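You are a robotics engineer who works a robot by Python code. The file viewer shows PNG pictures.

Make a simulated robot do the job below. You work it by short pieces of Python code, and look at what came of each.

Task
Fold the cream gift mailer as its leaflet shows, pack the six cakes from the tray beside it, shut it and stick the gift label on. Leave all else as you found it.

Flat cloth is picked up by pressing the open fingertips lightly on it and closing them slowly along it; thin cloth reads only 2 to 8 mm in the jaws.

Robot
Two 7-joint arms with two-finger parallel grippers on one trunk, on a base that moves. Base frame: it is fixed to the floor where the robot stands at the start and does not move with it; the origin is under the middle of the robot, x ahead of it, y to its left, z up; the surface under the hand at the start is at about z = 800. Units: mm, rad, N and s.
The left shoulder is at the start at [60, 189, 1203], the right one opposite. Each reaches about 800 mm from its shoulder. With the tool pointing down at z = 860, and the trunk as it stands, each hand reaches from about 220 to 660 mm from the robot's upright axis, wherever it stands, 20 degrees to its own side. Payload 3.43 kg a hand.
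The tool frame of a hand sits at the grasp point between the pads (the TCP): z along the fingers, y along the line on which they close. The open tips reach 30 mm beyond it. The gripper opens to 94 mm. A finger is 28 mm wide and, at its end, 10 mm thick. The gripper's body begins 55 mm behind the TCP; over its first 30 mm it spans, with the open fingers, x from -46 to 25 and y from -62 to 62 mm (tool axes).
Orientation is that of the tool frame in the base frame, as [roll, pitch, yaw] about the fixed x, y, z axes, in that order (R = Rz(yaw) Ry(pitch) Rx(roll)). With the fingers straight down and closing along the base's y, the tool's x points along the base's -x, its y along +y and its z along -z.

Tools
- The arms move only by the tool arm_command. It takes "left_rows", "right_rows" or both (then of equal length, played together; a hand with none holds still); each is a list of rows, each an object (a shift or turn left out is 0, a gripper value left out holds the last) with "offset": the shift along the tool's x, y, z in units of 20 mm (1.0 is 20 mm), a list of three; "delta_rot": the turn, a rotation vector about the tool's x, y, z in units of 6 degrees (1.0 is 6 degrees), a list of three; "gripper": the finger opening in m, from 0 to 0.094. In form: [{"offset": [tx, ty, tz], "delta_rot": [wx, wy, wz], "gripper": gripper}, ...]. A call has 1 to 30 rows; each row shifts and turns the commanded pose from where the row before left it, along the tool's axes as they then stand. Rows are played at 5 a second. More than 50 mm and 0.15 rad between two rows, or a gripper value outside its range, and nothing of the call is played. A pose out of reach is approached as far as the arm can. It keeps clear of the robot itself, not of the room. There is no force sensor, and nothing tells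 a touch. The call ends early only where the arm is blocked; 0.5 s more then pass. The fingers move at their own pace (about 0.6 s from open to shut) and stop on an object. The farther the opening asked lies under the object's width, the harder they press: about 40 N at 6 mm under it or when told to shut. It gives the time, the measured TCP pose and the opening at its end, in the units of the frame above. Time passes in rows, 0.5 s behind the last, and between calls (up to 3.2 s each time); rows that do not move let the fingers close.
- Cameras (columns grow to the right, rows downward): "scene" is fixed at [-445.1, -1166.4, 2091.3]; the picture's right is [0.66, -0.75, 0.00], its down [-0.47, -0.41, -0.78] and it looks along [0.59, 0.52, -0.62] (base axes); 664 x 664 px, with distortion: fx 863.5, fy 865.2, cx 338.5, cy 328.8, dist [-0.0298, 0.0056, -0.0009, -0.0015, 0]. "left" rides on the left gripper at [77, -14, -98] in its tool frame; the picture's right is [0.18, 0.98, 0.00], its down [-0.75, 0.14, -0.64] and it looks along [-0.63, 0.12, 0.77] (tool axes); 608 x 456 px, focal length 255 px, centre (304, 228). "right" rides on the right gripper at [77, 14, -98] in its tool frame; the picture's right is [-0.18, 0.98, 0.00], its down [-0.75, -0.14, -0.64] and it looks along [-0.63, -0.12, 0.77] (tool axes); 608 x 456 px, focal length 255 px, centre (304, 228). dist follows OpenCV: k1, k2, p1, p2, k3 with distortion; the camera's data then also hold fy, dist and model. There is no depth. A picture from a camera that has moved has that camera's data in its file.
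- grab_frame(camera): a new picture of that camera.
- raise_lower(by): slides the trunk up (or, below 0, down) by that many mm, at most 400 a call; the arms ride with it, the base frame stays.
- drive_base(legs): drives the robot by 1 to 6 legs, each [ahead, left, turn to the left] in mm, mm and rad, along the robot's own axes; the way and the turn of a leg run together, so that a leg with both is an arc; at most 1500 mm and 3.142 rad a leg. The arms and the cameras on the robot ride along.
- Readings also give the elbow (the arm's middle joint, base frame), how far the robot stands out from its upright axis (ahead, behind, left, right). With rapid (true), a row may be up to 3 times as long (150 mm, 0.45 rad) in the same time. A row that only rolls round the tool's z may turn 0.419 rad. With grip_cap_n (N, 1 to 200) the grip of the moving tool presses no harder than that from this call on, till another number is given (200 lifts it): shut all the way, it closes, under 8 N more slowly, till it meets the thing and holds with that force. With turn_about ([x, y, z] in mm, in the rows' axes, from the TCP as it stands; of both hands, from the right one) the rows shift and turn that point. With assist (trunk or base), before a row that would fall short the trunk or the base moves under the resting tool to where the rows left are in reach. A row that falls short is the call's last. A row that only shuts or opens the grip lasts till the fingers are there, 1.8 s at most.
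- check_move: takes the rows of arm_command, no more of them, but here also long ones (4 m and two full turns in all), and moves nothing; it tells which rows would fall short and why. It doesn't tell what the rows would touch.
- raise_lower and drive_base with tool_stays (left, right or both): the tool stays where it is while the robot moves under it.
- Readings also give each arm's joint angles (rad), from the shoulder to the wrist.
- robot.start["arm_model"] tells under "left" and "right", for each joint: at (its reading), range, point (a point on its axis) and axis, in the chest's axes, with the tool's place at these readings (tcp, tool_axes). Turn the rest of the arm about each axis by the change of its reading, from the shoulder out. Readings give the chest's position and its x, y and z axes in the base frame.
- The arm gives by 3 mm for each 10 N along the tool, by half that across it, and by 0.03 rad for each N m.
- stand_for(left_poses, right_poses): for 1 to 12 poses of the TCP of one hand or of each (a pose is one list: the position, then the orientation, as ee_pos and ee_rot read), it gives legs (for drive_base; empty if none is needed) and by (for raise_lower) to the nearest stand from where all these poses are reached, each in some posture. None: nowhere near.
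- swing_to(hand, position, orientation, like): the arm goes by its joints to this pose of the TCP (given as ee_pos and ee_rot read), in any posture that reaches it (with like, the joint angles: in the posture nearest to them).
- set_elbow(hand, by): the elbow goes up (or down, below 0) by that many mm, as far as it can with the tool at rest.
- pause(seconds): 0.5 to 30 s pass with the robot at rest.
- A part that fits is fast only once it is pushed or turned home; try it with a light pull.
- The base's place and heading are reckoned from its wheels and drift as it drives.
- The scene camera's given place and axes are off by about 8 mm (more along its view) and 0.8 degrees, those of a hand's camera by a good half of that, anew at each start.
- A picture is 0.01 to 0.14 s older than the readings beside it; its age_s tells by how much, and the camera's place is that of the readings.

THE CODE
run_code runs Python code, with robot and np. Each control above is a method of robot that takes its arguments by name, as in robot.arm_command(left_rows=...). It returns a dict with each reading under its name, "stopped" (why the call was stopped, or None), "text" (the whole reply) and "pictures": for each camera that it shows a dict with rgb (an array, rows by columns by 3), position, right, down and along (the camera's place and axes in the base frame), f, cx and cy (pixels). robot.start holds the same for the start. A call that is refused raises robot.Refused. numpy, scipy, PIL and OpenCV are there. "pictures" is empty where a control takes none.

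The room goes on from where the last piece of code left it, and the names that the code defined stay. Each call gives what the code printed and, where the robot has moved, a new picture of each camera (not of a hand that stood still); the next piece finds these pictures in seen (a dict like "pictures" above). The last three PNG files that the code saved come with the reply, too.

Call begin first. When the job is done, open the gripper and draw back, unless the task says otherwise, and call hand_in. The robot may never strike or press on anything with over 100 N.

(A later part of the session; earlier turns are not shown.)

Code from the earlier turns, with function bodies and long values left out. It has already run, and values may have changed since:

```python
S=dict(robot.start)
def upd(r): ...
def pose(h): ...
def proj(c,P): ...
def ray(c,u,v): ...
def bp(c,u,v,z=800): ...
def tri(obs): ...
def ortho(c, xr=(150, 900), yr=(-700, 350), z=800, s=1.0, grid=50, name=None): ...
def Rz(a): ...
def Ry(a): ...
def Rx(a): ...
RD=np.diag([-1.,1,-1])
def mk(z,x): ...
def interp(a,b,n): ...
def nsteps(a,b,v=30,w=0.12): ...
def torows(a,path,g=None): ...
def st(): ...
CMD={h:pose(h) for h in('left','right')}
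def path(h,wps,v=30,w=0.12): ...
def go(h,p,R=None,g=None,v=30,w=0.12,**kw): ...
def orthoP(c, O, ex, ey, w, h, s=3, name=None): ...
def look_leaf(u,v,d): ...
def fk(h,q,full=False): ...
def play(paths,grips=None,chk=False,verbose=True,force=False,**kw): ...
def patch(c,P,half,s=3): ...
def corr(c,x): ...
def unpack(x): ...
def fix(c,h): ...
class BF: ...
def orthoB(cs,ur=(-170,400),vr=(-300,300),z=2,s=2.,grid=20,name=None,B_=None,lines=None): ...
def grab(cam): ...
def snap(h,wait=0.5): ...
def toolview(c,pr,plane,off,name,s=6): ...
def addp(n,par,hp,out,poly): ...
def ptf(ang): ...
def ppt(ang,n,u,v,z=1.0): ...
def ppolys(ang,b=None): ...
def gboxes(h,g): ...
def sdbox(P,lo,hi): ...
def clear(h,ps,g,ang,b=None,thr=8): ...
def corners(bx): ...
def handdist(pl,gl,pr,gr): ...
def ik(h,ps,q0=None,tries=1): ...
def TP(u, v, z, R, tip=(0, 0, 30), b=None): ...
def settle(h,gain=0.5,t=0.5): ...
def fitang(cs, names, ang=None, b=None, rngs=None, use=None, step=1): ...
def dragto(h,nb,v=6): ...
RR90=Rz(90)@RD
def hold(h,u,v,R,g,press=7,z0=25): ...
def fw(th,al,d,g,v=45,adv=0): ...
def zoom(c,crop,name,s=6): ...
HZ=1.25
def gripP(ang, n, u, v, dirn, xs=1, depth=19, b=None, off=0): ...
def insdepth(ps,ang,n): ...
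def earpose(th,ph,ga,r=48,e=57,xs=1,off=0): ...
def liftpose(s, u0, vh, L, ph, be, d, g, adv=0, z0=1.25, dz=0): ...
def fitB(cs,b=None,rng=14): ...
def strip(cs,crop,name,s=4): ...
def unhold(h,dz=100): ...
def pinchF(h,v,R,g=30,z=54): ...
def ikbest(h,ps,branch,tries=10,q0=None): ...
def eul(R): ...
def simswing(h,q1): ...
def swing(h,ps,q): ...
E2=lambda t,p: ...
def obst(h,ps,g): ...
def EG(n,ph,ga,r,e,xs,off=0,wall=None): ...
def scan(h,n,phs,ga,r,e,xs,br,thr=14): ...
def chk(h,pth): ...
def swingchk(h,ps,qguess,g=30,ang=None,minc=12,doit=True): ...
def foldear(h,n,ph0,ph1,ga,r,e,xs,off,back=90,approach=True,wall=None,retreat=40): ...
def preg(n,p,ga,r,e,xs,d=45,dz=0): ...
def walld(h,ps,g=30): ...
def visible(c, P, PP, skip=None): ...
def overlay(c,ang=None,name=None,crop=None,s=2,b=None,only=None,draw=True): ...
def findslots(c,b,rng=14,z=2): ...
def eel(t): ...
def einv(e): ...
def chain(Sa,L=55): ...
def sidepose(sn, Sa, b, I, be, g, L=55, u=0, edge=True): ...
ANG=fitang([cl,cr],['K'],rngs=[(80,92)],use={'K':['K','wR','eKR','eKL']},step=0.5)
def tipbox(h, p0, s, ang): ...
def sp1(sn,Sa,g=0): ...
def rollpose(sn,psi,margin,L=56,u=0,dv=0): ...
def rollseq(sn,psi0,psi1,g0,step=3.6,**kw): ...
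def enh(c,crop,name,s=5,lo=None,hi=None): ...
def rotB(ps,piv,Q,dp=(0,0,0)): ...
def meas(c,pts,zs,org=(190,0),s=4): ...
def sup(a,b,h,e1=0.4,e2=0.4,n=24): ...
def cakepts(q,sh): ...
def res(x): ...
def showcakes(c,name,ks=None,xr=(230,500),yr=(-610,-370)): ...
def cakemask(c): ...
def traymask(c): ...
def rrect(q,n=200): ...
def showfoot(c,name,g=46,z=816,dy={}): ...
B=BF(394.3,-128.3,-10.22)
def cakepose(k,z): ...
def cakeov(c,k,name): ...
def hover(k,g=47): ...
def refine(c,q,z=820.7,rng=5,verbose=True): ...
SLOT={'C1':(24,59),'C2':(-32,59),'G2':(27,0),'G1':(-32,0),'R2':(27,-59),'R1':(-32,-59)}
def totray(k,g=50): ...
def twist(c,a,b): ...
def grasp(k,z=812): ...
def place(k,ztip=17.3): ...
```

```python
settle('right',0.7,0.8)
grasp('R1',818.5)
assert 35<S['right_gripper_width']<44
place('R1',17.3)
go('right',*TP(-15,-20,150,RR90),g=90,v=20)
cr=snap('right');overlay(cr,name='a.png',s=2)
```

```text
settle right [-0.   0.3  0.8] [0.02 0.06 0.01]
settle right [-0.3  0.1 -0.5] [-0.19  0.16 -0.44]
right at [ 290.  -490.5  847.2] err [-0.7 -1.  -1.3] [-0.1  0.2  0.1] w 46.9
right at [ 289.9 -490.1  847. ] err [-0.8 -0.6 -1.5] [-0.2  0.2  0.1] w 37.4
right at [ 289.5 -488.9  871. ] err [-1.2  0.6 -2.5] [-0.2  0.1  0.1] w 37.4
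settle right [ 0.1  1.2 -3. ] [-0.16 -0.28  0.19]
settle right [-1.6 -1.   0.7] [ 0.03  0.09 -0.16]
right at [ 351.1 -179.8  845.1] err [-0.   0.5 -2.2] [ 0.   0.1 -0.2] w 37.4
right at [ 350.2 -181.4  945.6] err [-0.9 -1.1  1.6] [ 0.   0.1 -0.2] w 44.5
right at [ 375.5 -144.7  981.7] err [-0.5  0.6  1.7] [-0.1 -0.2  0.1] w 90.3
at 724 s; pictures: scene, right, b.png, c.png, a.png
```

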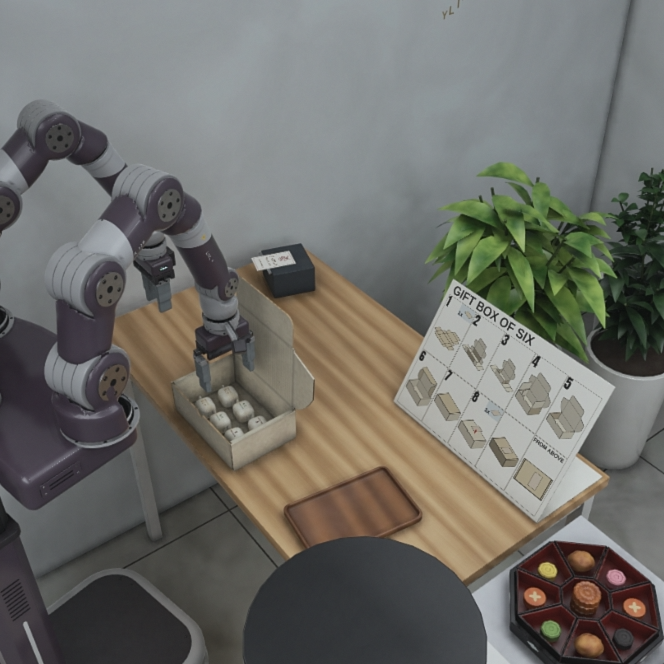

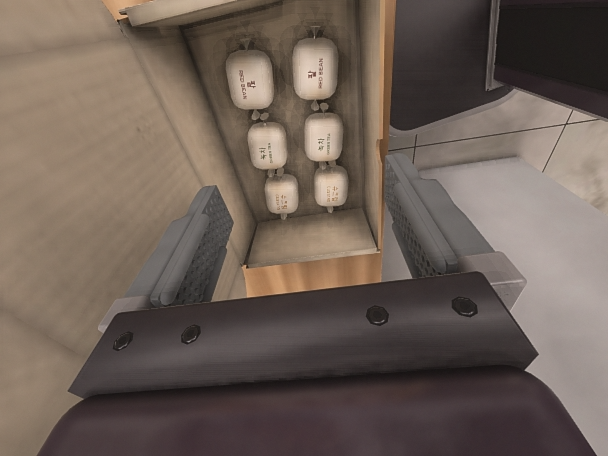

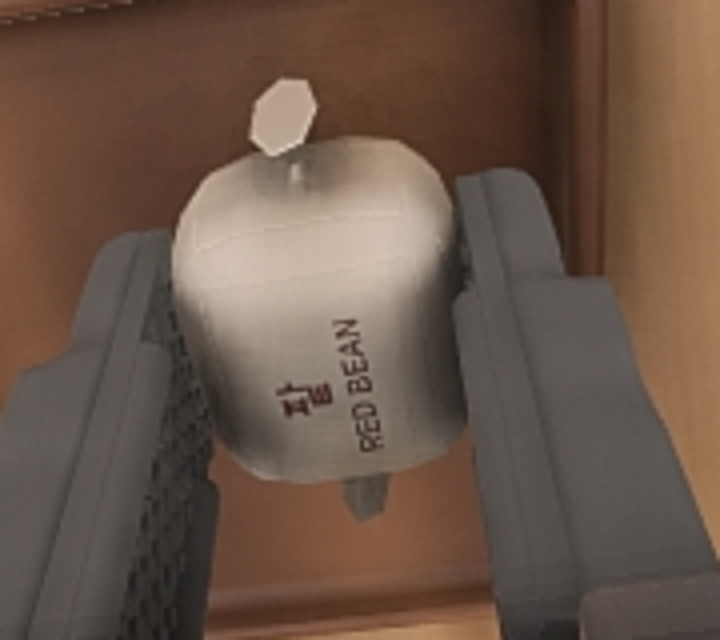

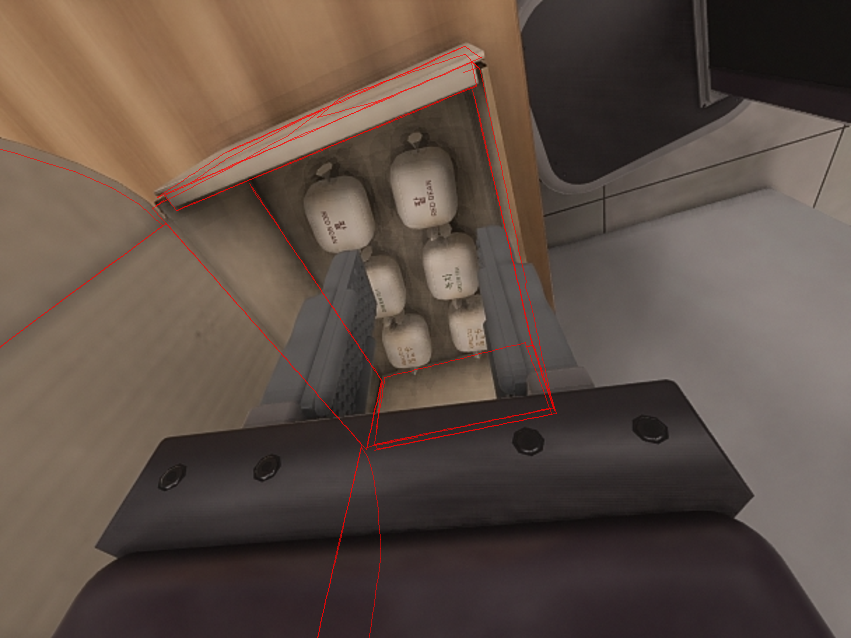

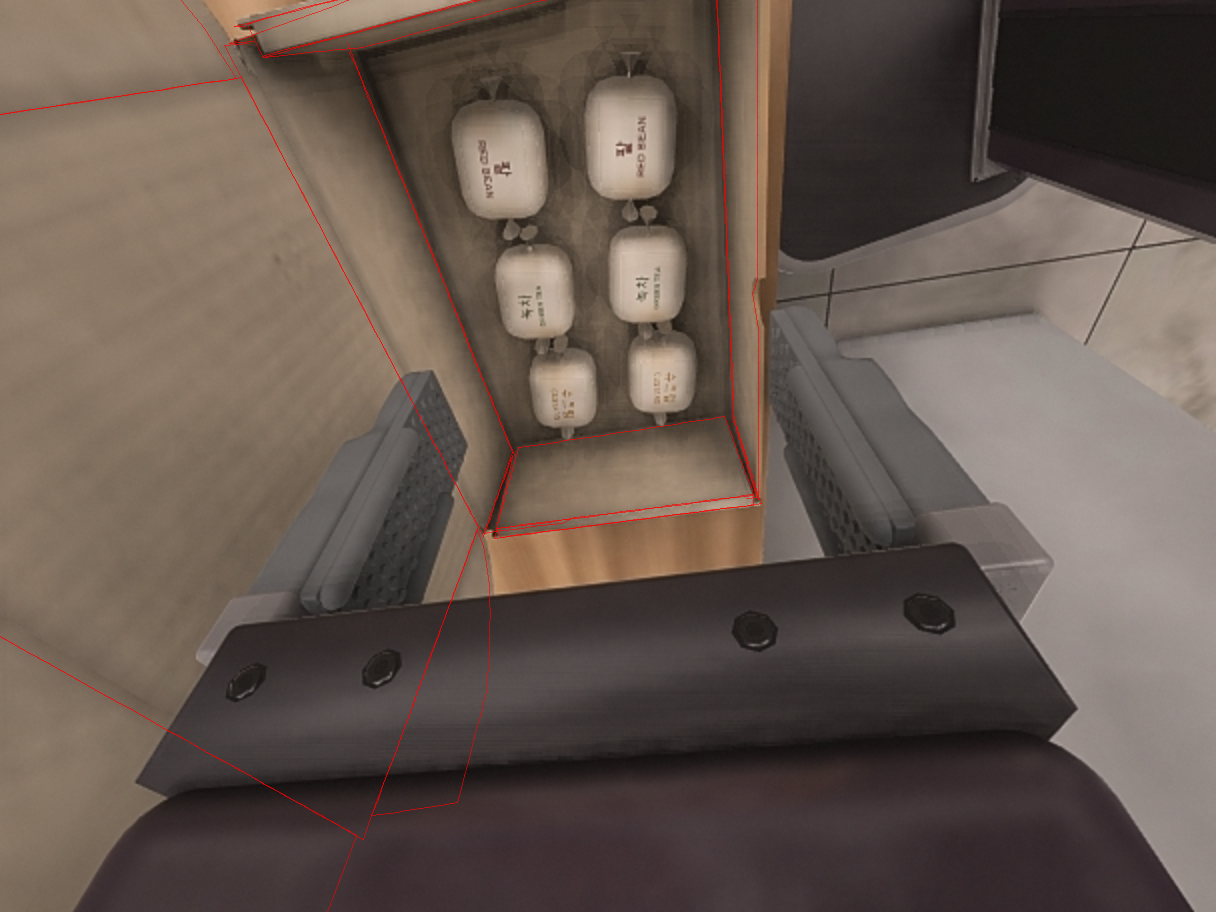

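```python
def WG(n,ph,ga=14,e=42,off=0,ins=8.5,ang=None):
    s=1 if n[1]=='L' else -1;a={**(ang or ANG),n:ph}
    d=np.array([-np.cos(np.radians(ga)),-s*np.sin(np.radians(ga))])
    P=np.array([290-22/65*e,s*(105+e)])+ins*d
    for xs in(1,-1):
        ps=gripP(a,n,*P,d,xs,off=off)
        out=B.R@ptf(a)[n][0]@np.array([0,s,0.])
        if ps[1][:,0]@out>0: return ps
holdL=TP(-35,112.5,50,RD);holdR=TP(-35,-112.5,50,RD)
for h,n,ho in(('right','wR',holdL),('left','wL',holdR)):
    q=None
    for ph in(0,30,60,90,110,126):
        ps=WG(n,ph);a={**ANG,n:ph};er,q=ikbest(h,ps,1,tries=5,q0=q)
        cc=clear(h,ps,2.5,a,thr=15);cc.pop(n,0)
        hd=handdist(ho,12,ps,3) if h=='right' else handdist(ps,3,ho,12)
        print(h,ph,np.round(ps[0]),round(er,1),np.round(q,2),cc,insdepth(ps,a,n),hd,walld(h,ps))
```

```text
right 0 [ 460. -292. 1011.] 0.0 [ 0.37  0.55  0.45  1.44  0.3   0.86 -1.96] {} 20.6 (205.6, 'wrist', 'blk') (655, 'blk')
right 30 [ 439. -282. 1013.] 0.0 [ 0.36  0.4   0.51  1.65  0.37  0.63 -1.52] {} 20.6 (182.9, 'wrist', 'body') (645, 'blk')
right 60 [ 426. -263. 1014.] 0.0 [ 0.28  0.31  0.51  1.82  0.34  0.42 -0.92] {} 20.6 (156.3, 'wrist', 'body') (616, 'body')
right 90 [ 424. -240. 1015.] 0.0 [ 0.14  0.29  0.49  1.9  -0.02  0.32  0.06] {'tuck': (12.5, 'blk')} 20.6 (128.6, 'wrist', 'body') (594, 'body')
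right 110 [ 430. -226. 1015.] 0.0 [ 0.05  0.27  0.55  1.82 -0.27  0.39  0.72] {'tuck': (5.7, 'blk')} 20.6 (79.8, 'wrist', 'cam') (547, 'cam')
right 126 [ 437. -216. 1014.] 0.0 [-0.01  0.29  0.57  1.73 -0.35  0.49  1.12] {'lid': (12.0, 'tip+'), 'tuck': (-2.8, 'body')} 20.6 (40.2, 'wrist', 'cam') (507, 'cam')
left 0 [ 513.    2. 1011.] 0.0 [-0.29  1.09 -0.34  1.56  0.32  0.92 -1.66] {} 20.6 (205.5, 'blk', 'wrist') (250, 'cam')
left 30 [ 490.    0. 1013.] 0.0 [-0.33  0.95 -0.29  1.79  0.33  0.66 -1.15] {} 20.6 (182.8, 'body', 'wrist') (271, 'cam')
left 60 [ 471.  -13. 1014.] 0.0 [-0.42  0.86 -0.26  1.91  0.19  0.49 -0.44] {} 20.6 (156.3, 'body', 'wrist') (328, 'wrist')
left 90 [ 462.  -34. 1015.] 0.0 [-0.53  0.87 -0.26  1.9  -0.12  0.49  0.45] {'tuck': (12.5, 'blk')} 20.6 (128.5, 'body', 'wrist') (384, 'body')
left 110 [ 462.  -49. 1015.] 0.0 [-0.6   0.91 -0.28  1.82 -0.24  0.6   0.96] {'tuck': (5.7, 'blk')} 20.6 (79.7, 'cam', 'wrist') (397, 'body')
left 126 [ 465.  -61. 1014.] 0.0 [-0.63  0.97 -0.3   1.72 -0.27  0.72  1.28] {'lid': (12.0, 'tip-'), 'tuck': (-2.8, 'body')} 20.6 (39.8, 'cam', 'wrist') (411, 'body')
at 724 s; pictures: none, as the robot has not moved
```

```python
def safe(h,wps,g,v=22,w=0.13,thr=4,ang=None,skip=(),run=True,**kw):
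    pth=path(h,wps,v,w);o='left' if h=='right' else 'right'
    gg=max(g,S[h+'_gripper_width'])
    for i,q in enumerate(pth):
        cc={k:x for k,x in clear(h,q,g if i>3 else gg,ang or ANG,thr=thr).items() if k not in skip}
        hd=(handdist(q,g,CMD[o],S[o+'_gripper_width']) if h=='left' else handdist(CMD[o],S[o+'_gripper_width'],q,g))
        if cc or hd[0]<15 or walld(h,q,g)[0]<20: print(i,np.round(B.l(q[0])),cc,hd,walld(h,q,g));raise RuntimeError('not clear')
    if run: play({h:pth},{h:g},**kw)
g0=WG('wR',0,e=45,off=0)
pre=(g0[0]-45*g0[1][:,2],g0[1])
safe('right',[TP(0,-150,230,RR90),pre],30)
safe('left',[TP(-35,112.5,105,RD)],30)
settle(['left','right'],0.7,1.0)
cr=snap('right',0);overlay(cr,name='a.png',s=2)
cl=snap('left',0);overlay(cl,name='b.png',s=2)
```

```text
right at [ 460.8 -306.2 1054.4] err [-0.5  0.2  1. ] [-0.   0.3 -0.2] w 47.4
left at [379.6 -11.2 934.3] err [-0.2  0.2 -0.7] [ 0.2  0.1 -0.1] w 30.3
settle left [-0.2  0.3 -0.7] [ 0.22  0.08 -0.07]
settle right [-0.6 -0.1  0.7] [-0.02  0.32 -0.1 ]
at 731 s; pictures: scene, right, left, a.png, b.png
```

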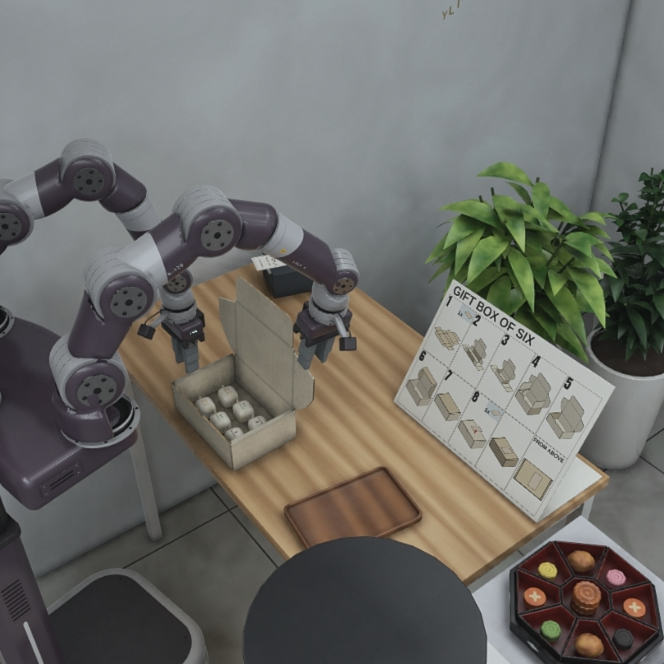

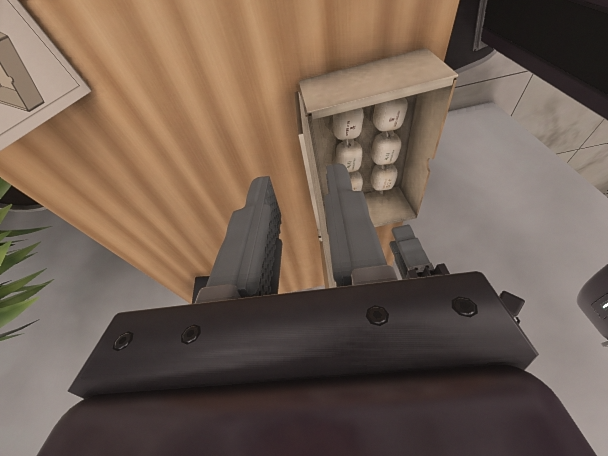

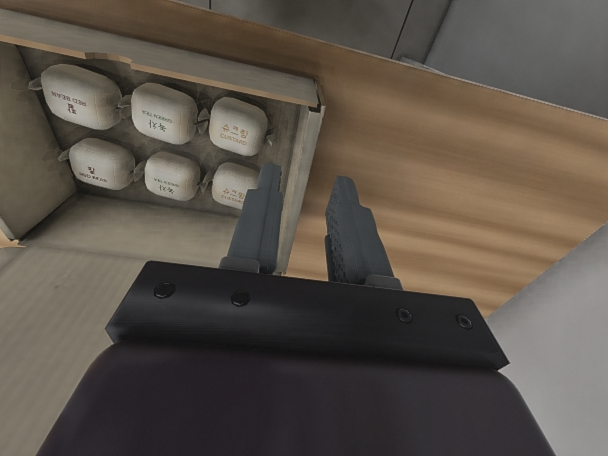

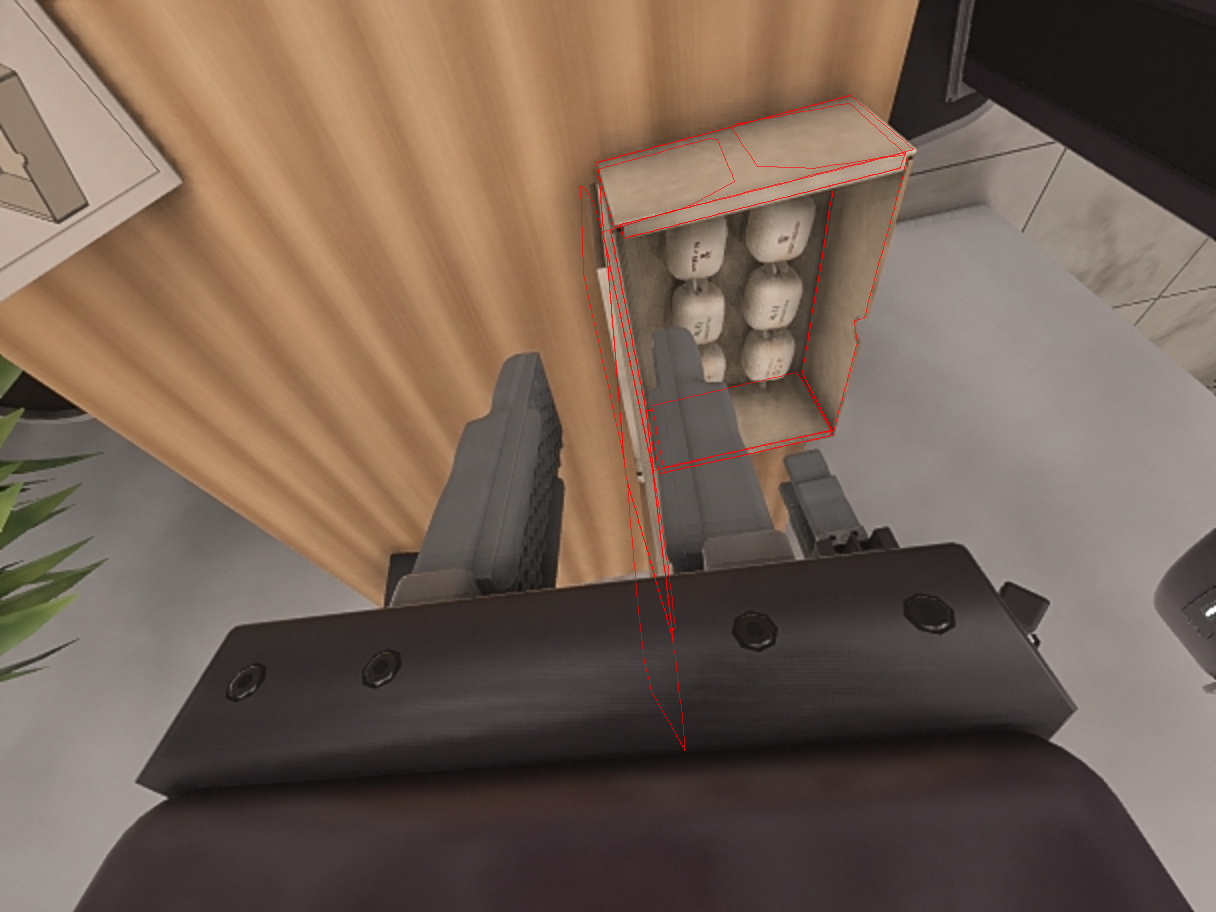

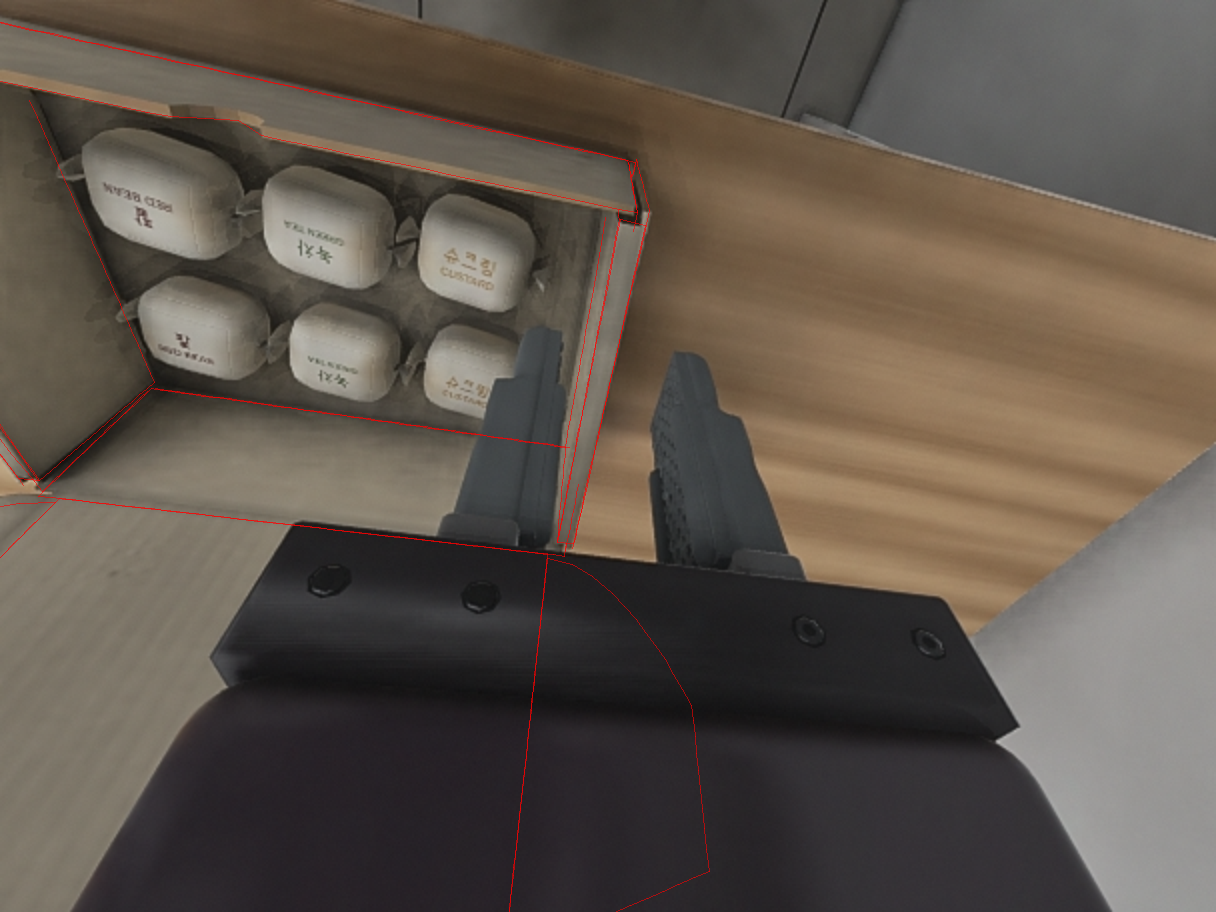

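```python
ANG['K']=86.1
overlay(cr,name='b.png',s=4,crop=(250,70,400,300),only=['wR','lid'])
go('left',*TP(-35,112.3,52,RD),v=12,verbose=False);settle('left',0.6)
go('left',*CMD['left'],g=0,grip_cap_n=25);upd(robot.pause(seconds=0.5))
def yoff(ps,d): return ps[0]+d*ps[1][:,1],ps[1]
GR=lambda ph:yoff(WG('wR',ph,e=45),1.2)
go('right',*GR(0),v=8);settle('right',0.5)
cr=snap('right',0);overlay(cr,name='a.png',s=2);st()
```

```text
settle left [ 1.5  0.2 -0.3] [ 0.22  0.08 -0.07]
left at [381.9 -11.3 881.9] err [1.2 0.2 0.1] [ 0.  -0.3 -0.1] w 8.6
right at [ 453.8 -296.1 1009.7] err [-0.6 -2.  -0.6] [ 0.1 -0.3 -0.2] w 29.4
settle right [-0.6 -2.  -0.6] [ 0.08 -0.27 -0.17]
left [381.8, -11.6, 881.9] [3.138, 0.003, 2.961] 8.6 [-0.56, 0.819, 0.34, 1.731, -0.016, 0.25, 0.394]
right [453.8, -296.1, 1009.7] [3.076, 0.246, -1.768] 29.4 [0.377, 0.499, 0.497, 1.466, 0.318, 0.813, -1.993]
t 737.0 base [1.5, -1.6, -0.006] chest [2.5, -1.1, 1200.4]
at 737 s; pictures: scene, right, left, b.png, a.png
```

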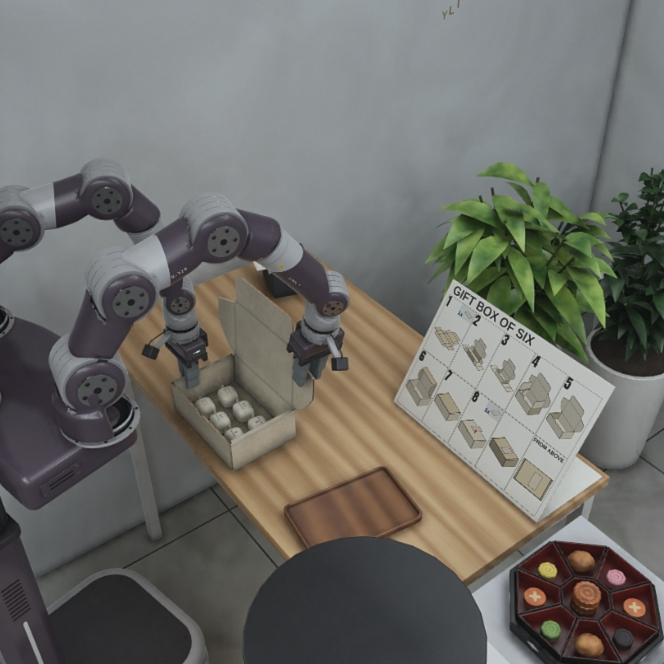

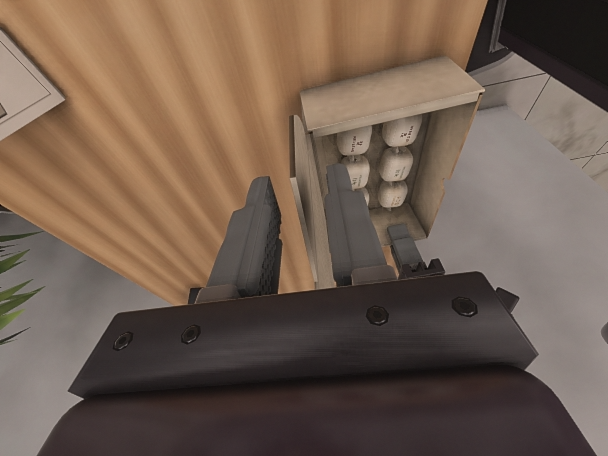

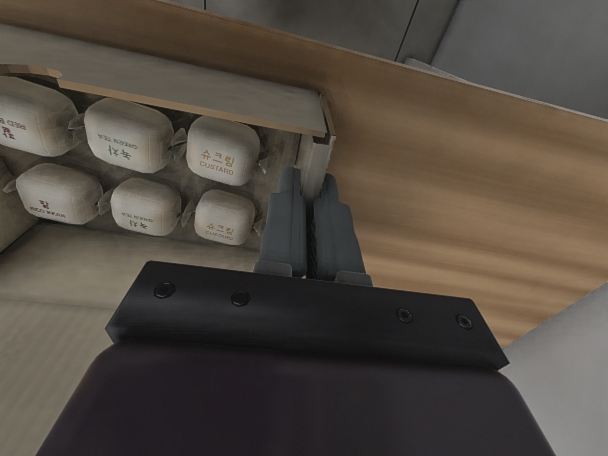

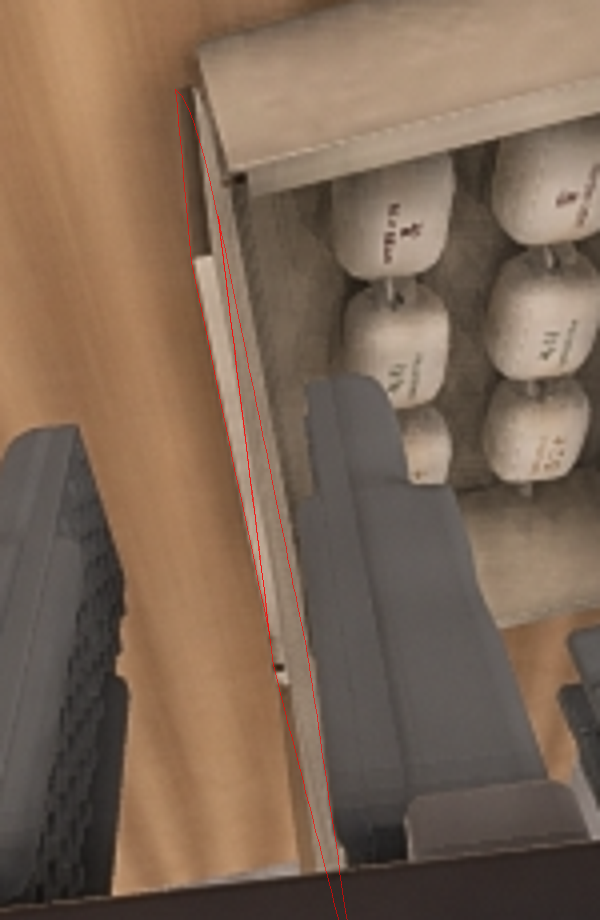

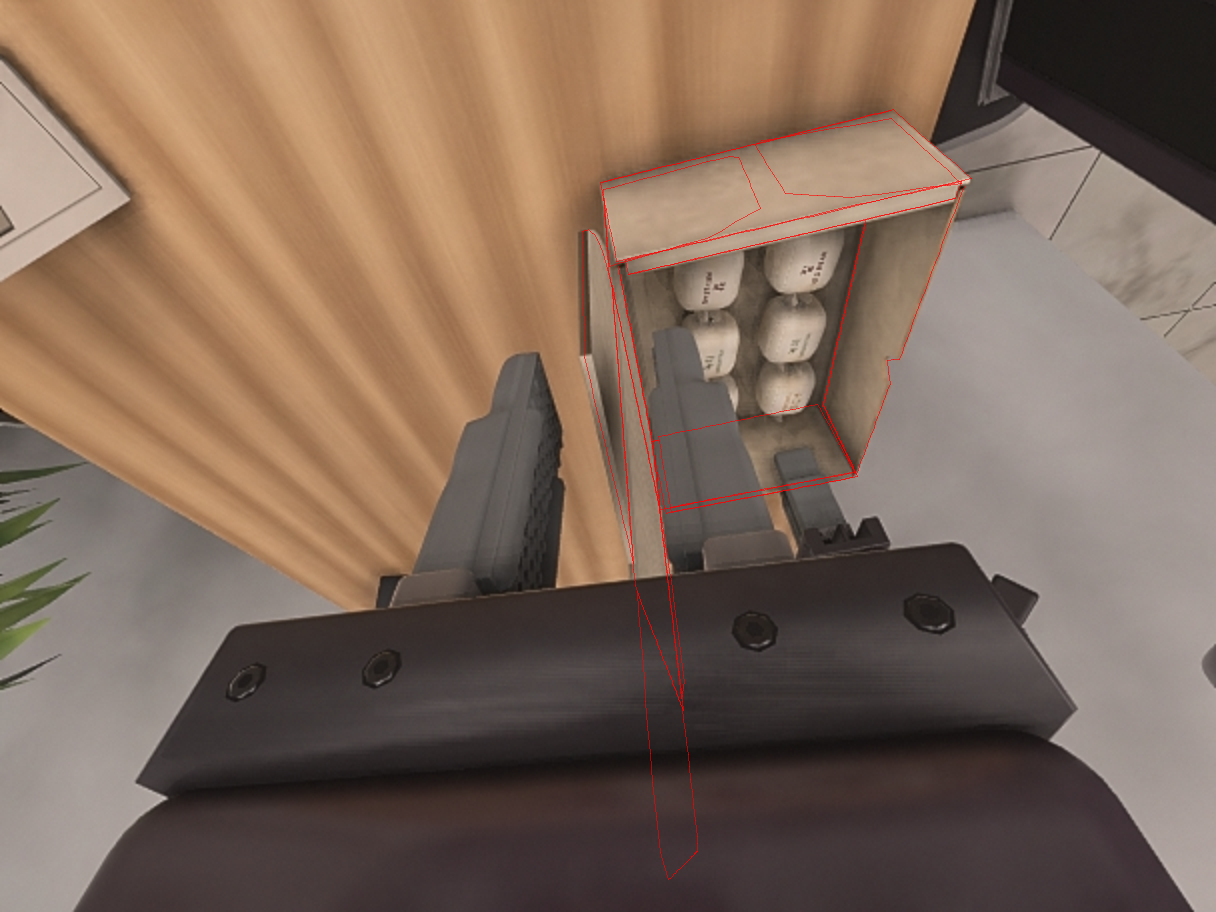

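```python
go('right',*GR(0),g=0,grip_cap_n=20);upd(robot.pause(seconds=0.5));print(S['right_gripper_width'])
assert 1<S['right_gripper_width']<4
play({'right':[GR(p) for p in np.linspace(0,65,17)[1:]]})
ANG['wR']=65
cr=snap('right');overlay(cr,name='a.png',s=2)
cl=snap('left',0);overlay(cl,name='b.png',s=2)
```

```text
right at [ 454.2 -294.5 1009.6] err [-0.2 -0.4 -0.7] [ 0.2 -0.1  0. ] w 1.9
1.9
right at [ 417.3 -259.  1013.4] err [-0.5 -0.5  0.2] [ 0.  -0.3 -0.1] w 1.9
at 744 s; pictures: scene, right, a.png, b.png
```

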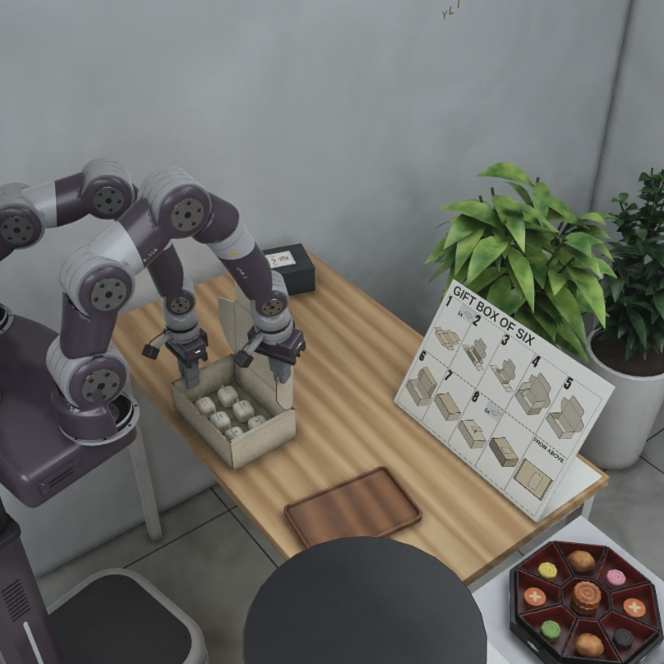

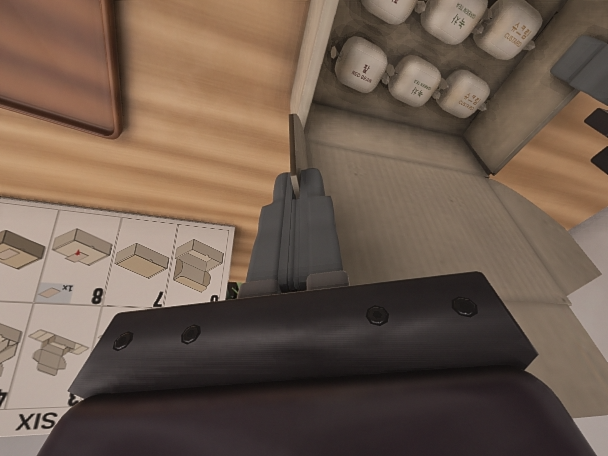

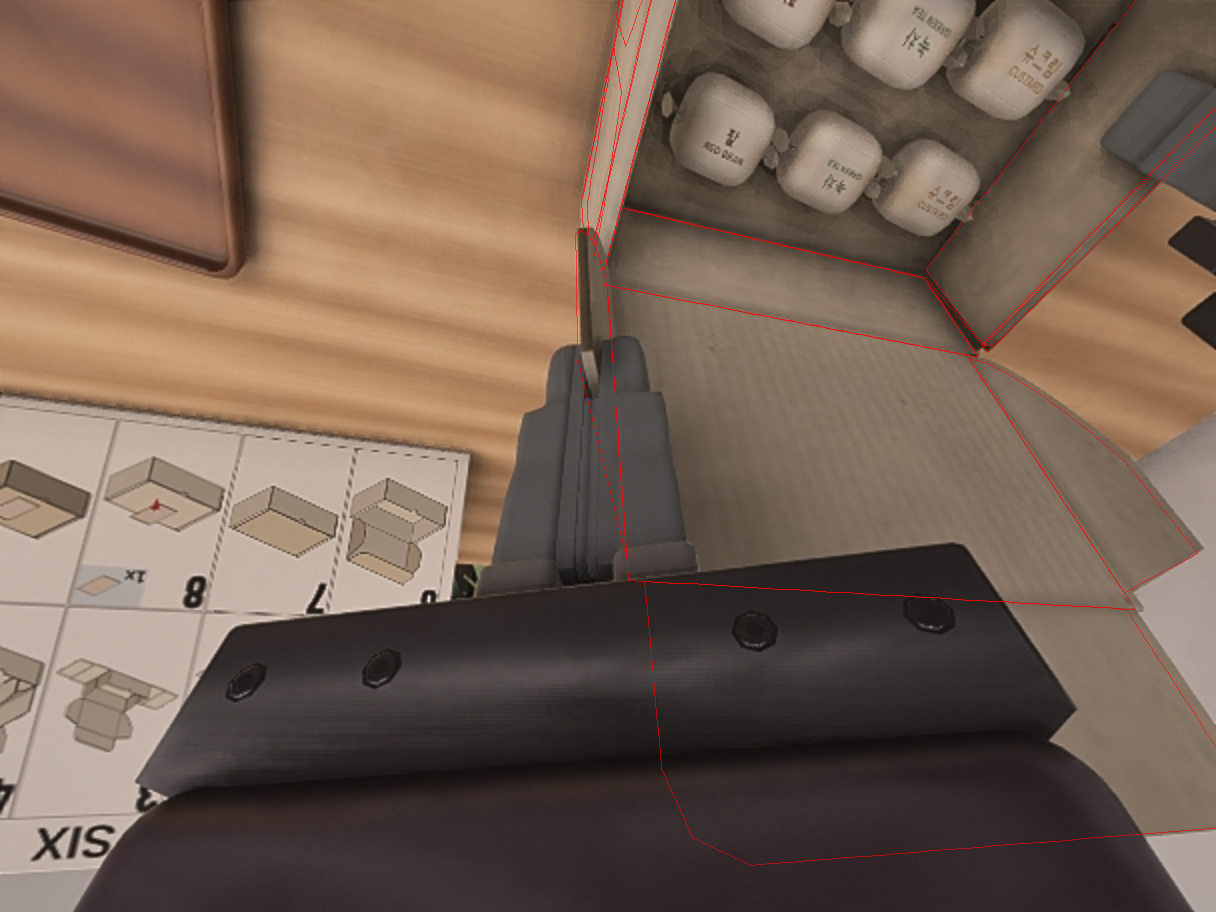

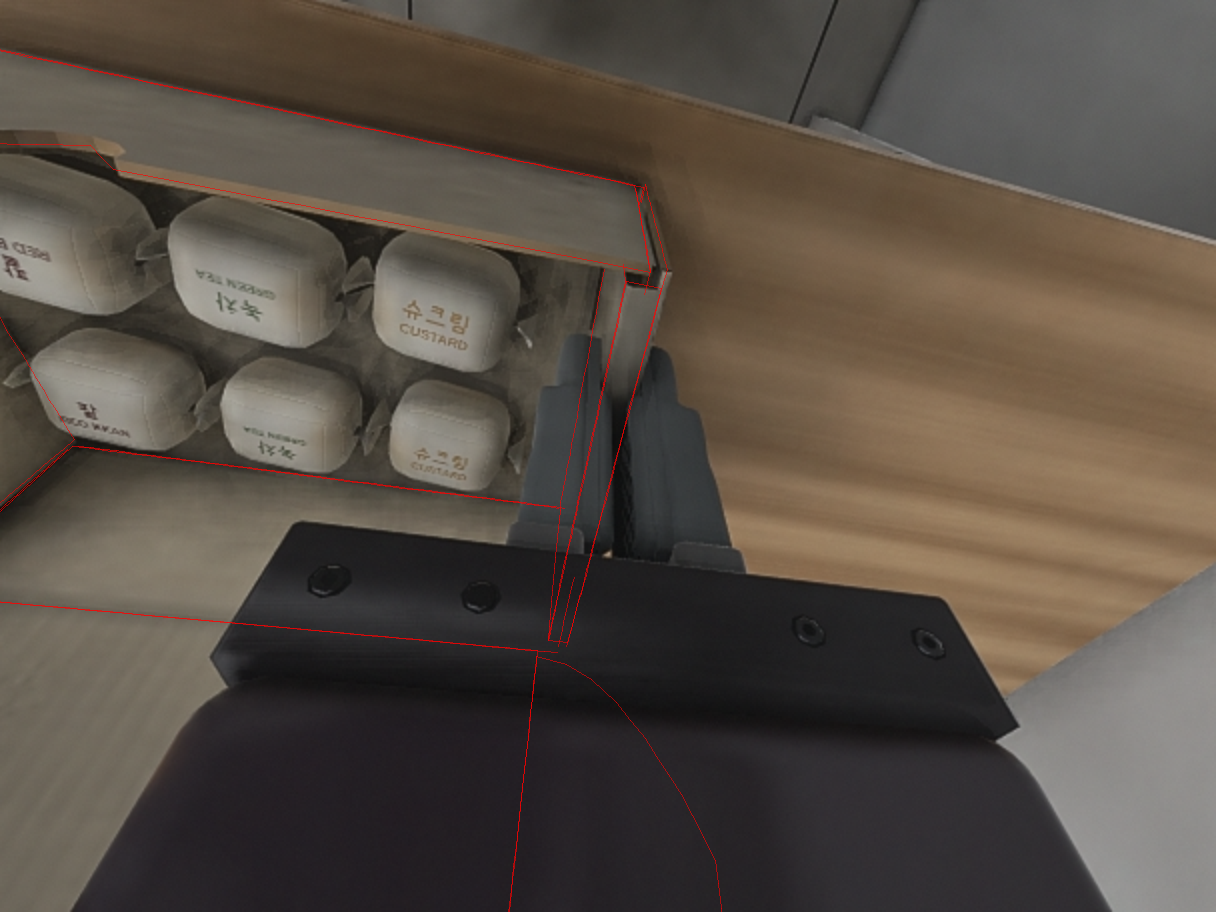

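```python
play({'right':[GR(p) for p in np.linspace(65,126,16)[1:]]})
c126=snap('right',0);overlay(c126,{**ANG,'wR':126},name='b.png',s=1.6)
play({'right':[GR(p) for p in np.linspace(126,85,10)[1:]]})
go('right',*CMD['right'],g=30)
ANG['wR']=85
cr=snap('right',0.8);overlay(cr,name='a.png',s=2)
```

```text
right at [ 431.5 -211.7 1013.9] err [-0.6  0.7  1.1] [-0.2  0.2  0.3] w 1.9
right at [ 415.5 -241.8 1013.7] err [-1.4  0.3  0.2] [ 0.1 -0.   0.1] w 1.9
right at [ 415.6 -241.5 1014. ] err [-1.3  0.6  0.5] [0.1 0.1 0.1] w 30.1
at 751 s; pictures: scene, right, b.png, a.png
```

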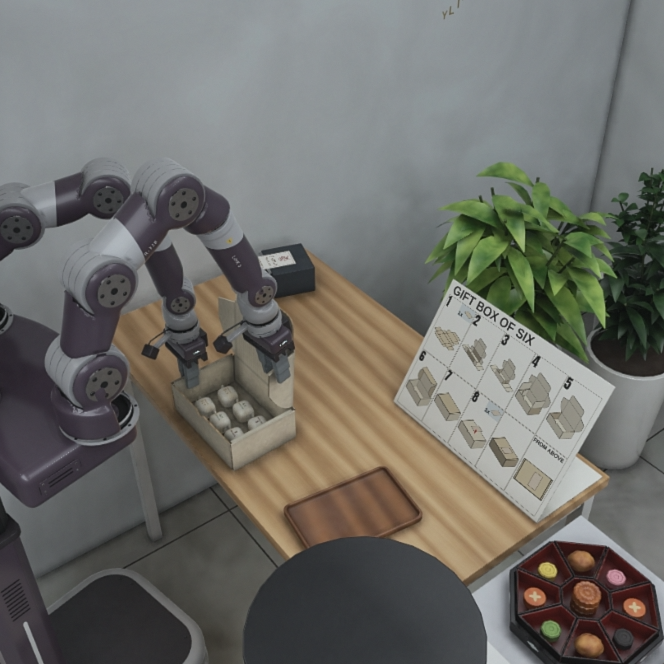

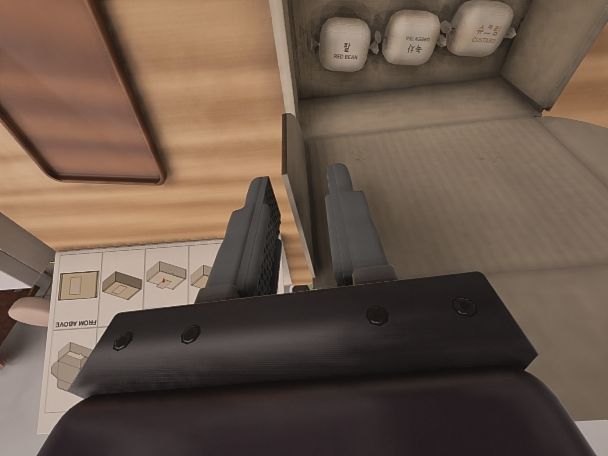

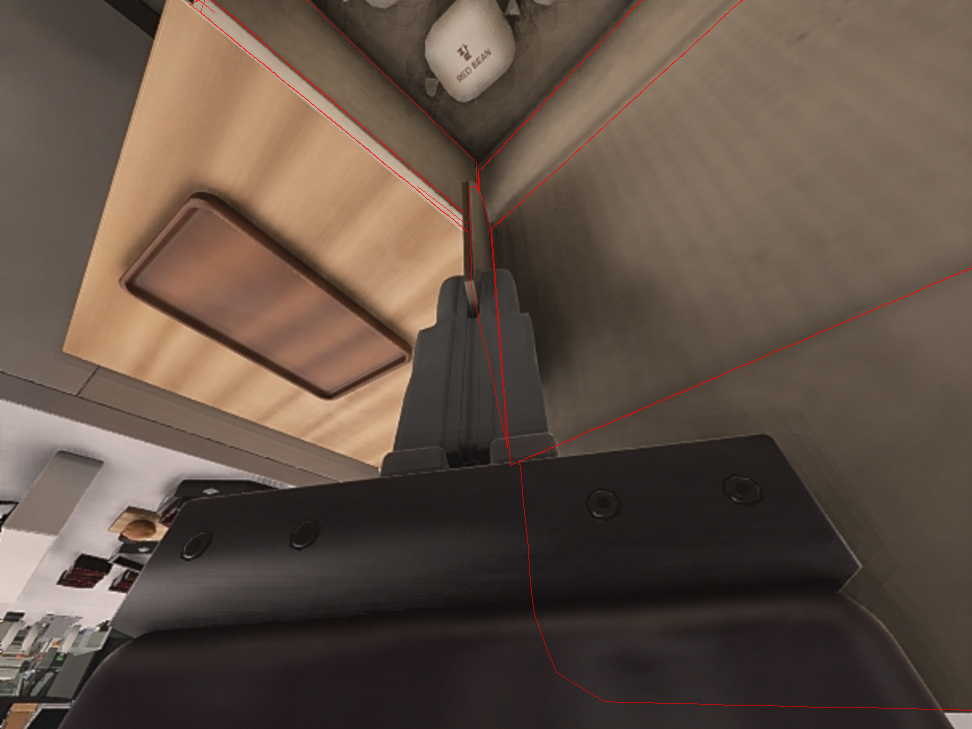

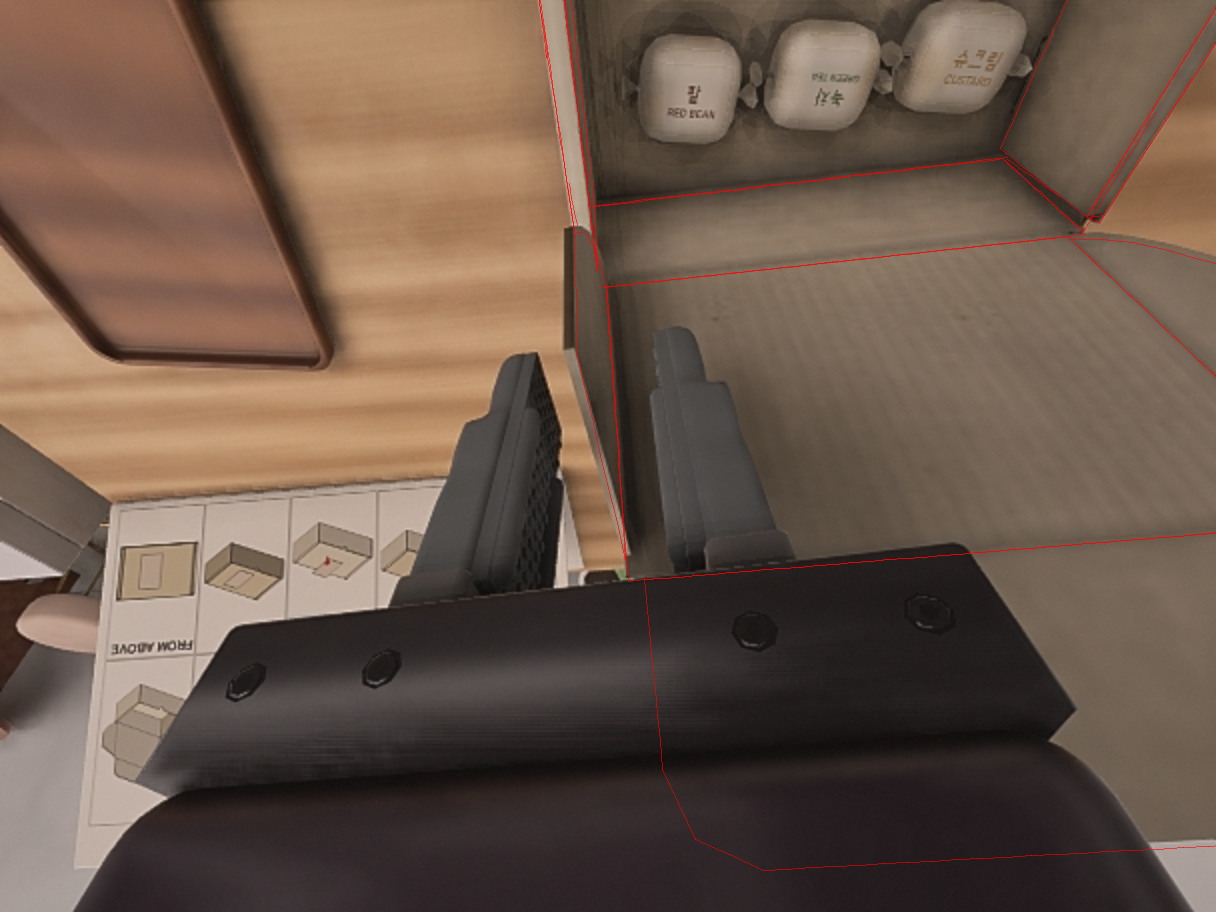

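```python
print('HZ',HZ)
for b_ in(80,83,85,88,90):
    a={**ANG,'wR':b_};print(b_,[np.round(ppt(a,'wR',u,-v,0.),1) for u,v in[(155,117),(168,137),(215,170),(268,170)]],np.round(proj(cr,np.array([B.w(*ppt(a,'wR',u,-170,0.)) for u in(215,268)]))*2+1))
zoom(cr,(250,0,350,300),'a.png',4)
for z in(875,877):print([np.round(B.l(bp(cr,x/2-.5,y/2-.5,z)),1) for x,y in[(540,5),(565,5),(572,220),(592,220)]])
```

```text
HZ 1.25
80 [array([  69.3, -108.3,   81.4]), array([  50.6, -111.8,   95.7]), array([  21.3, -117.5,  144.8]), array([  24.9, -117.5,  197.6])] [[554. 239.]
 [550. 362.]]
83 [array([  69.2, -107.7,   81.4]), array([  50.3, -110.1,   95.7]), array([  20.8, -114.2,  144.8]), array([  24.4, -114.2,  197.7])] [[565. 236.]
 [564. 359.]]
85 [array([  69.1, -107.3,   81.4]), array([  50.1, -109. ,   95.7]), array([  20.5, -111.9,  144.8]), array([  24.1, -111.9,  197.7])] [[572. 234.]
 [573. 357.]]
88 [array([  69. , -106.7,   81.4]), array([  49.9, -107.4,   95.7]), array([  20.2, -108.5,  144.8]), array([  23.8, -108.5,  197.7])] [[583. 232.]
 [587. 355.]]
90 [array([  68.9, -106.2,   81.4]), array([  49.9, -106.2,   95.7]), array([  20.1, -106.3,  144.8]), array([  23.7, -106.3,  197.7])] [[591. 231.]
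 [597. 354.]]
[array([ -21.3, -116.4,   75. ]), array([ -20.5, -108.4,   75. ]), array([  48.2, -116.6,   75. ]), array([  49.2, -108.1,   75. ])]
[array([ -21.6, -116.2,   77. ]), array([ -20.8, -108.3,   77. ]), array([  47.3, -116.4,   77. ]), array([  48.3, -108. ,   77. ])]
at 751 s; pictures: a.png
```

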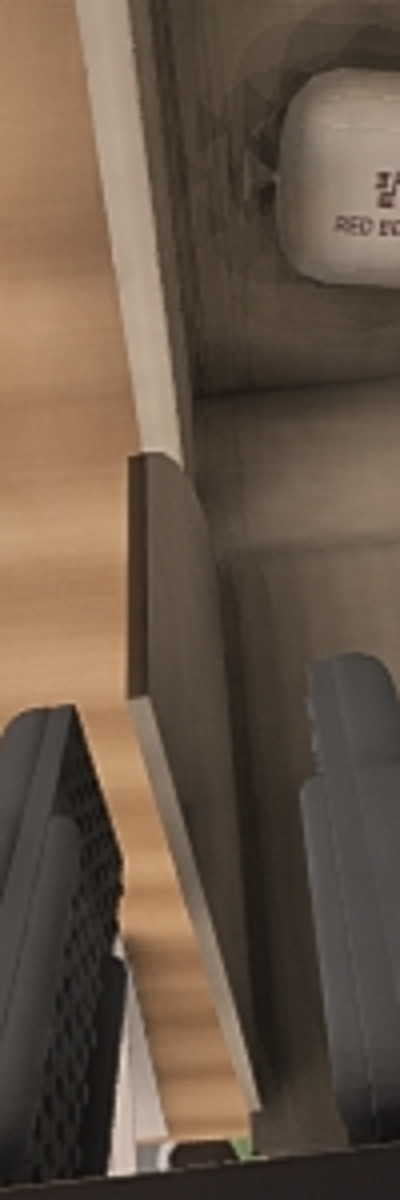

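```python
go('right',*GR(83),v=5,verbose=False);go('right',*GR(83),g=0,grip_cap_n=20);upd(robot.pause(seconds=0.5))
assert 1<S['right_gripper_width']<4
play({'right':[GR(p) for p in np.linspace(83,131,13)[1:]]})
play({'right':[GR(p) for p in np.linspace(131,87,10)[1:]]})
go('right',*CMD['right'],g=30)
ANG['wR']=87
cr=snap('right',0.8);overlay(cr,name='a.png',s=4,crop=(230,0,380,300))
```

```text
right at [ 416.1 -243.5 1014.6] err [-0.6  0.2  1.2] [ 0.1 -0.2  0.2] w 1.9
right at [ 434.1 -208.8 1015. ] err [-1.1  1.   2.4] [-0.1  0.2  0.4] w 2.2
right at [ 415.8 -240.6 1015.7] err [-1.3 -0.2  2.2] [-0.  -0.1 -0.2] w 2.2
right at [ 416.1 -240.5 1015.8] err [-1.  -0.1  2.3] [-0.  -0.1 -0.2] w 29.8
at 760 s; pictures: scene, a.png
```

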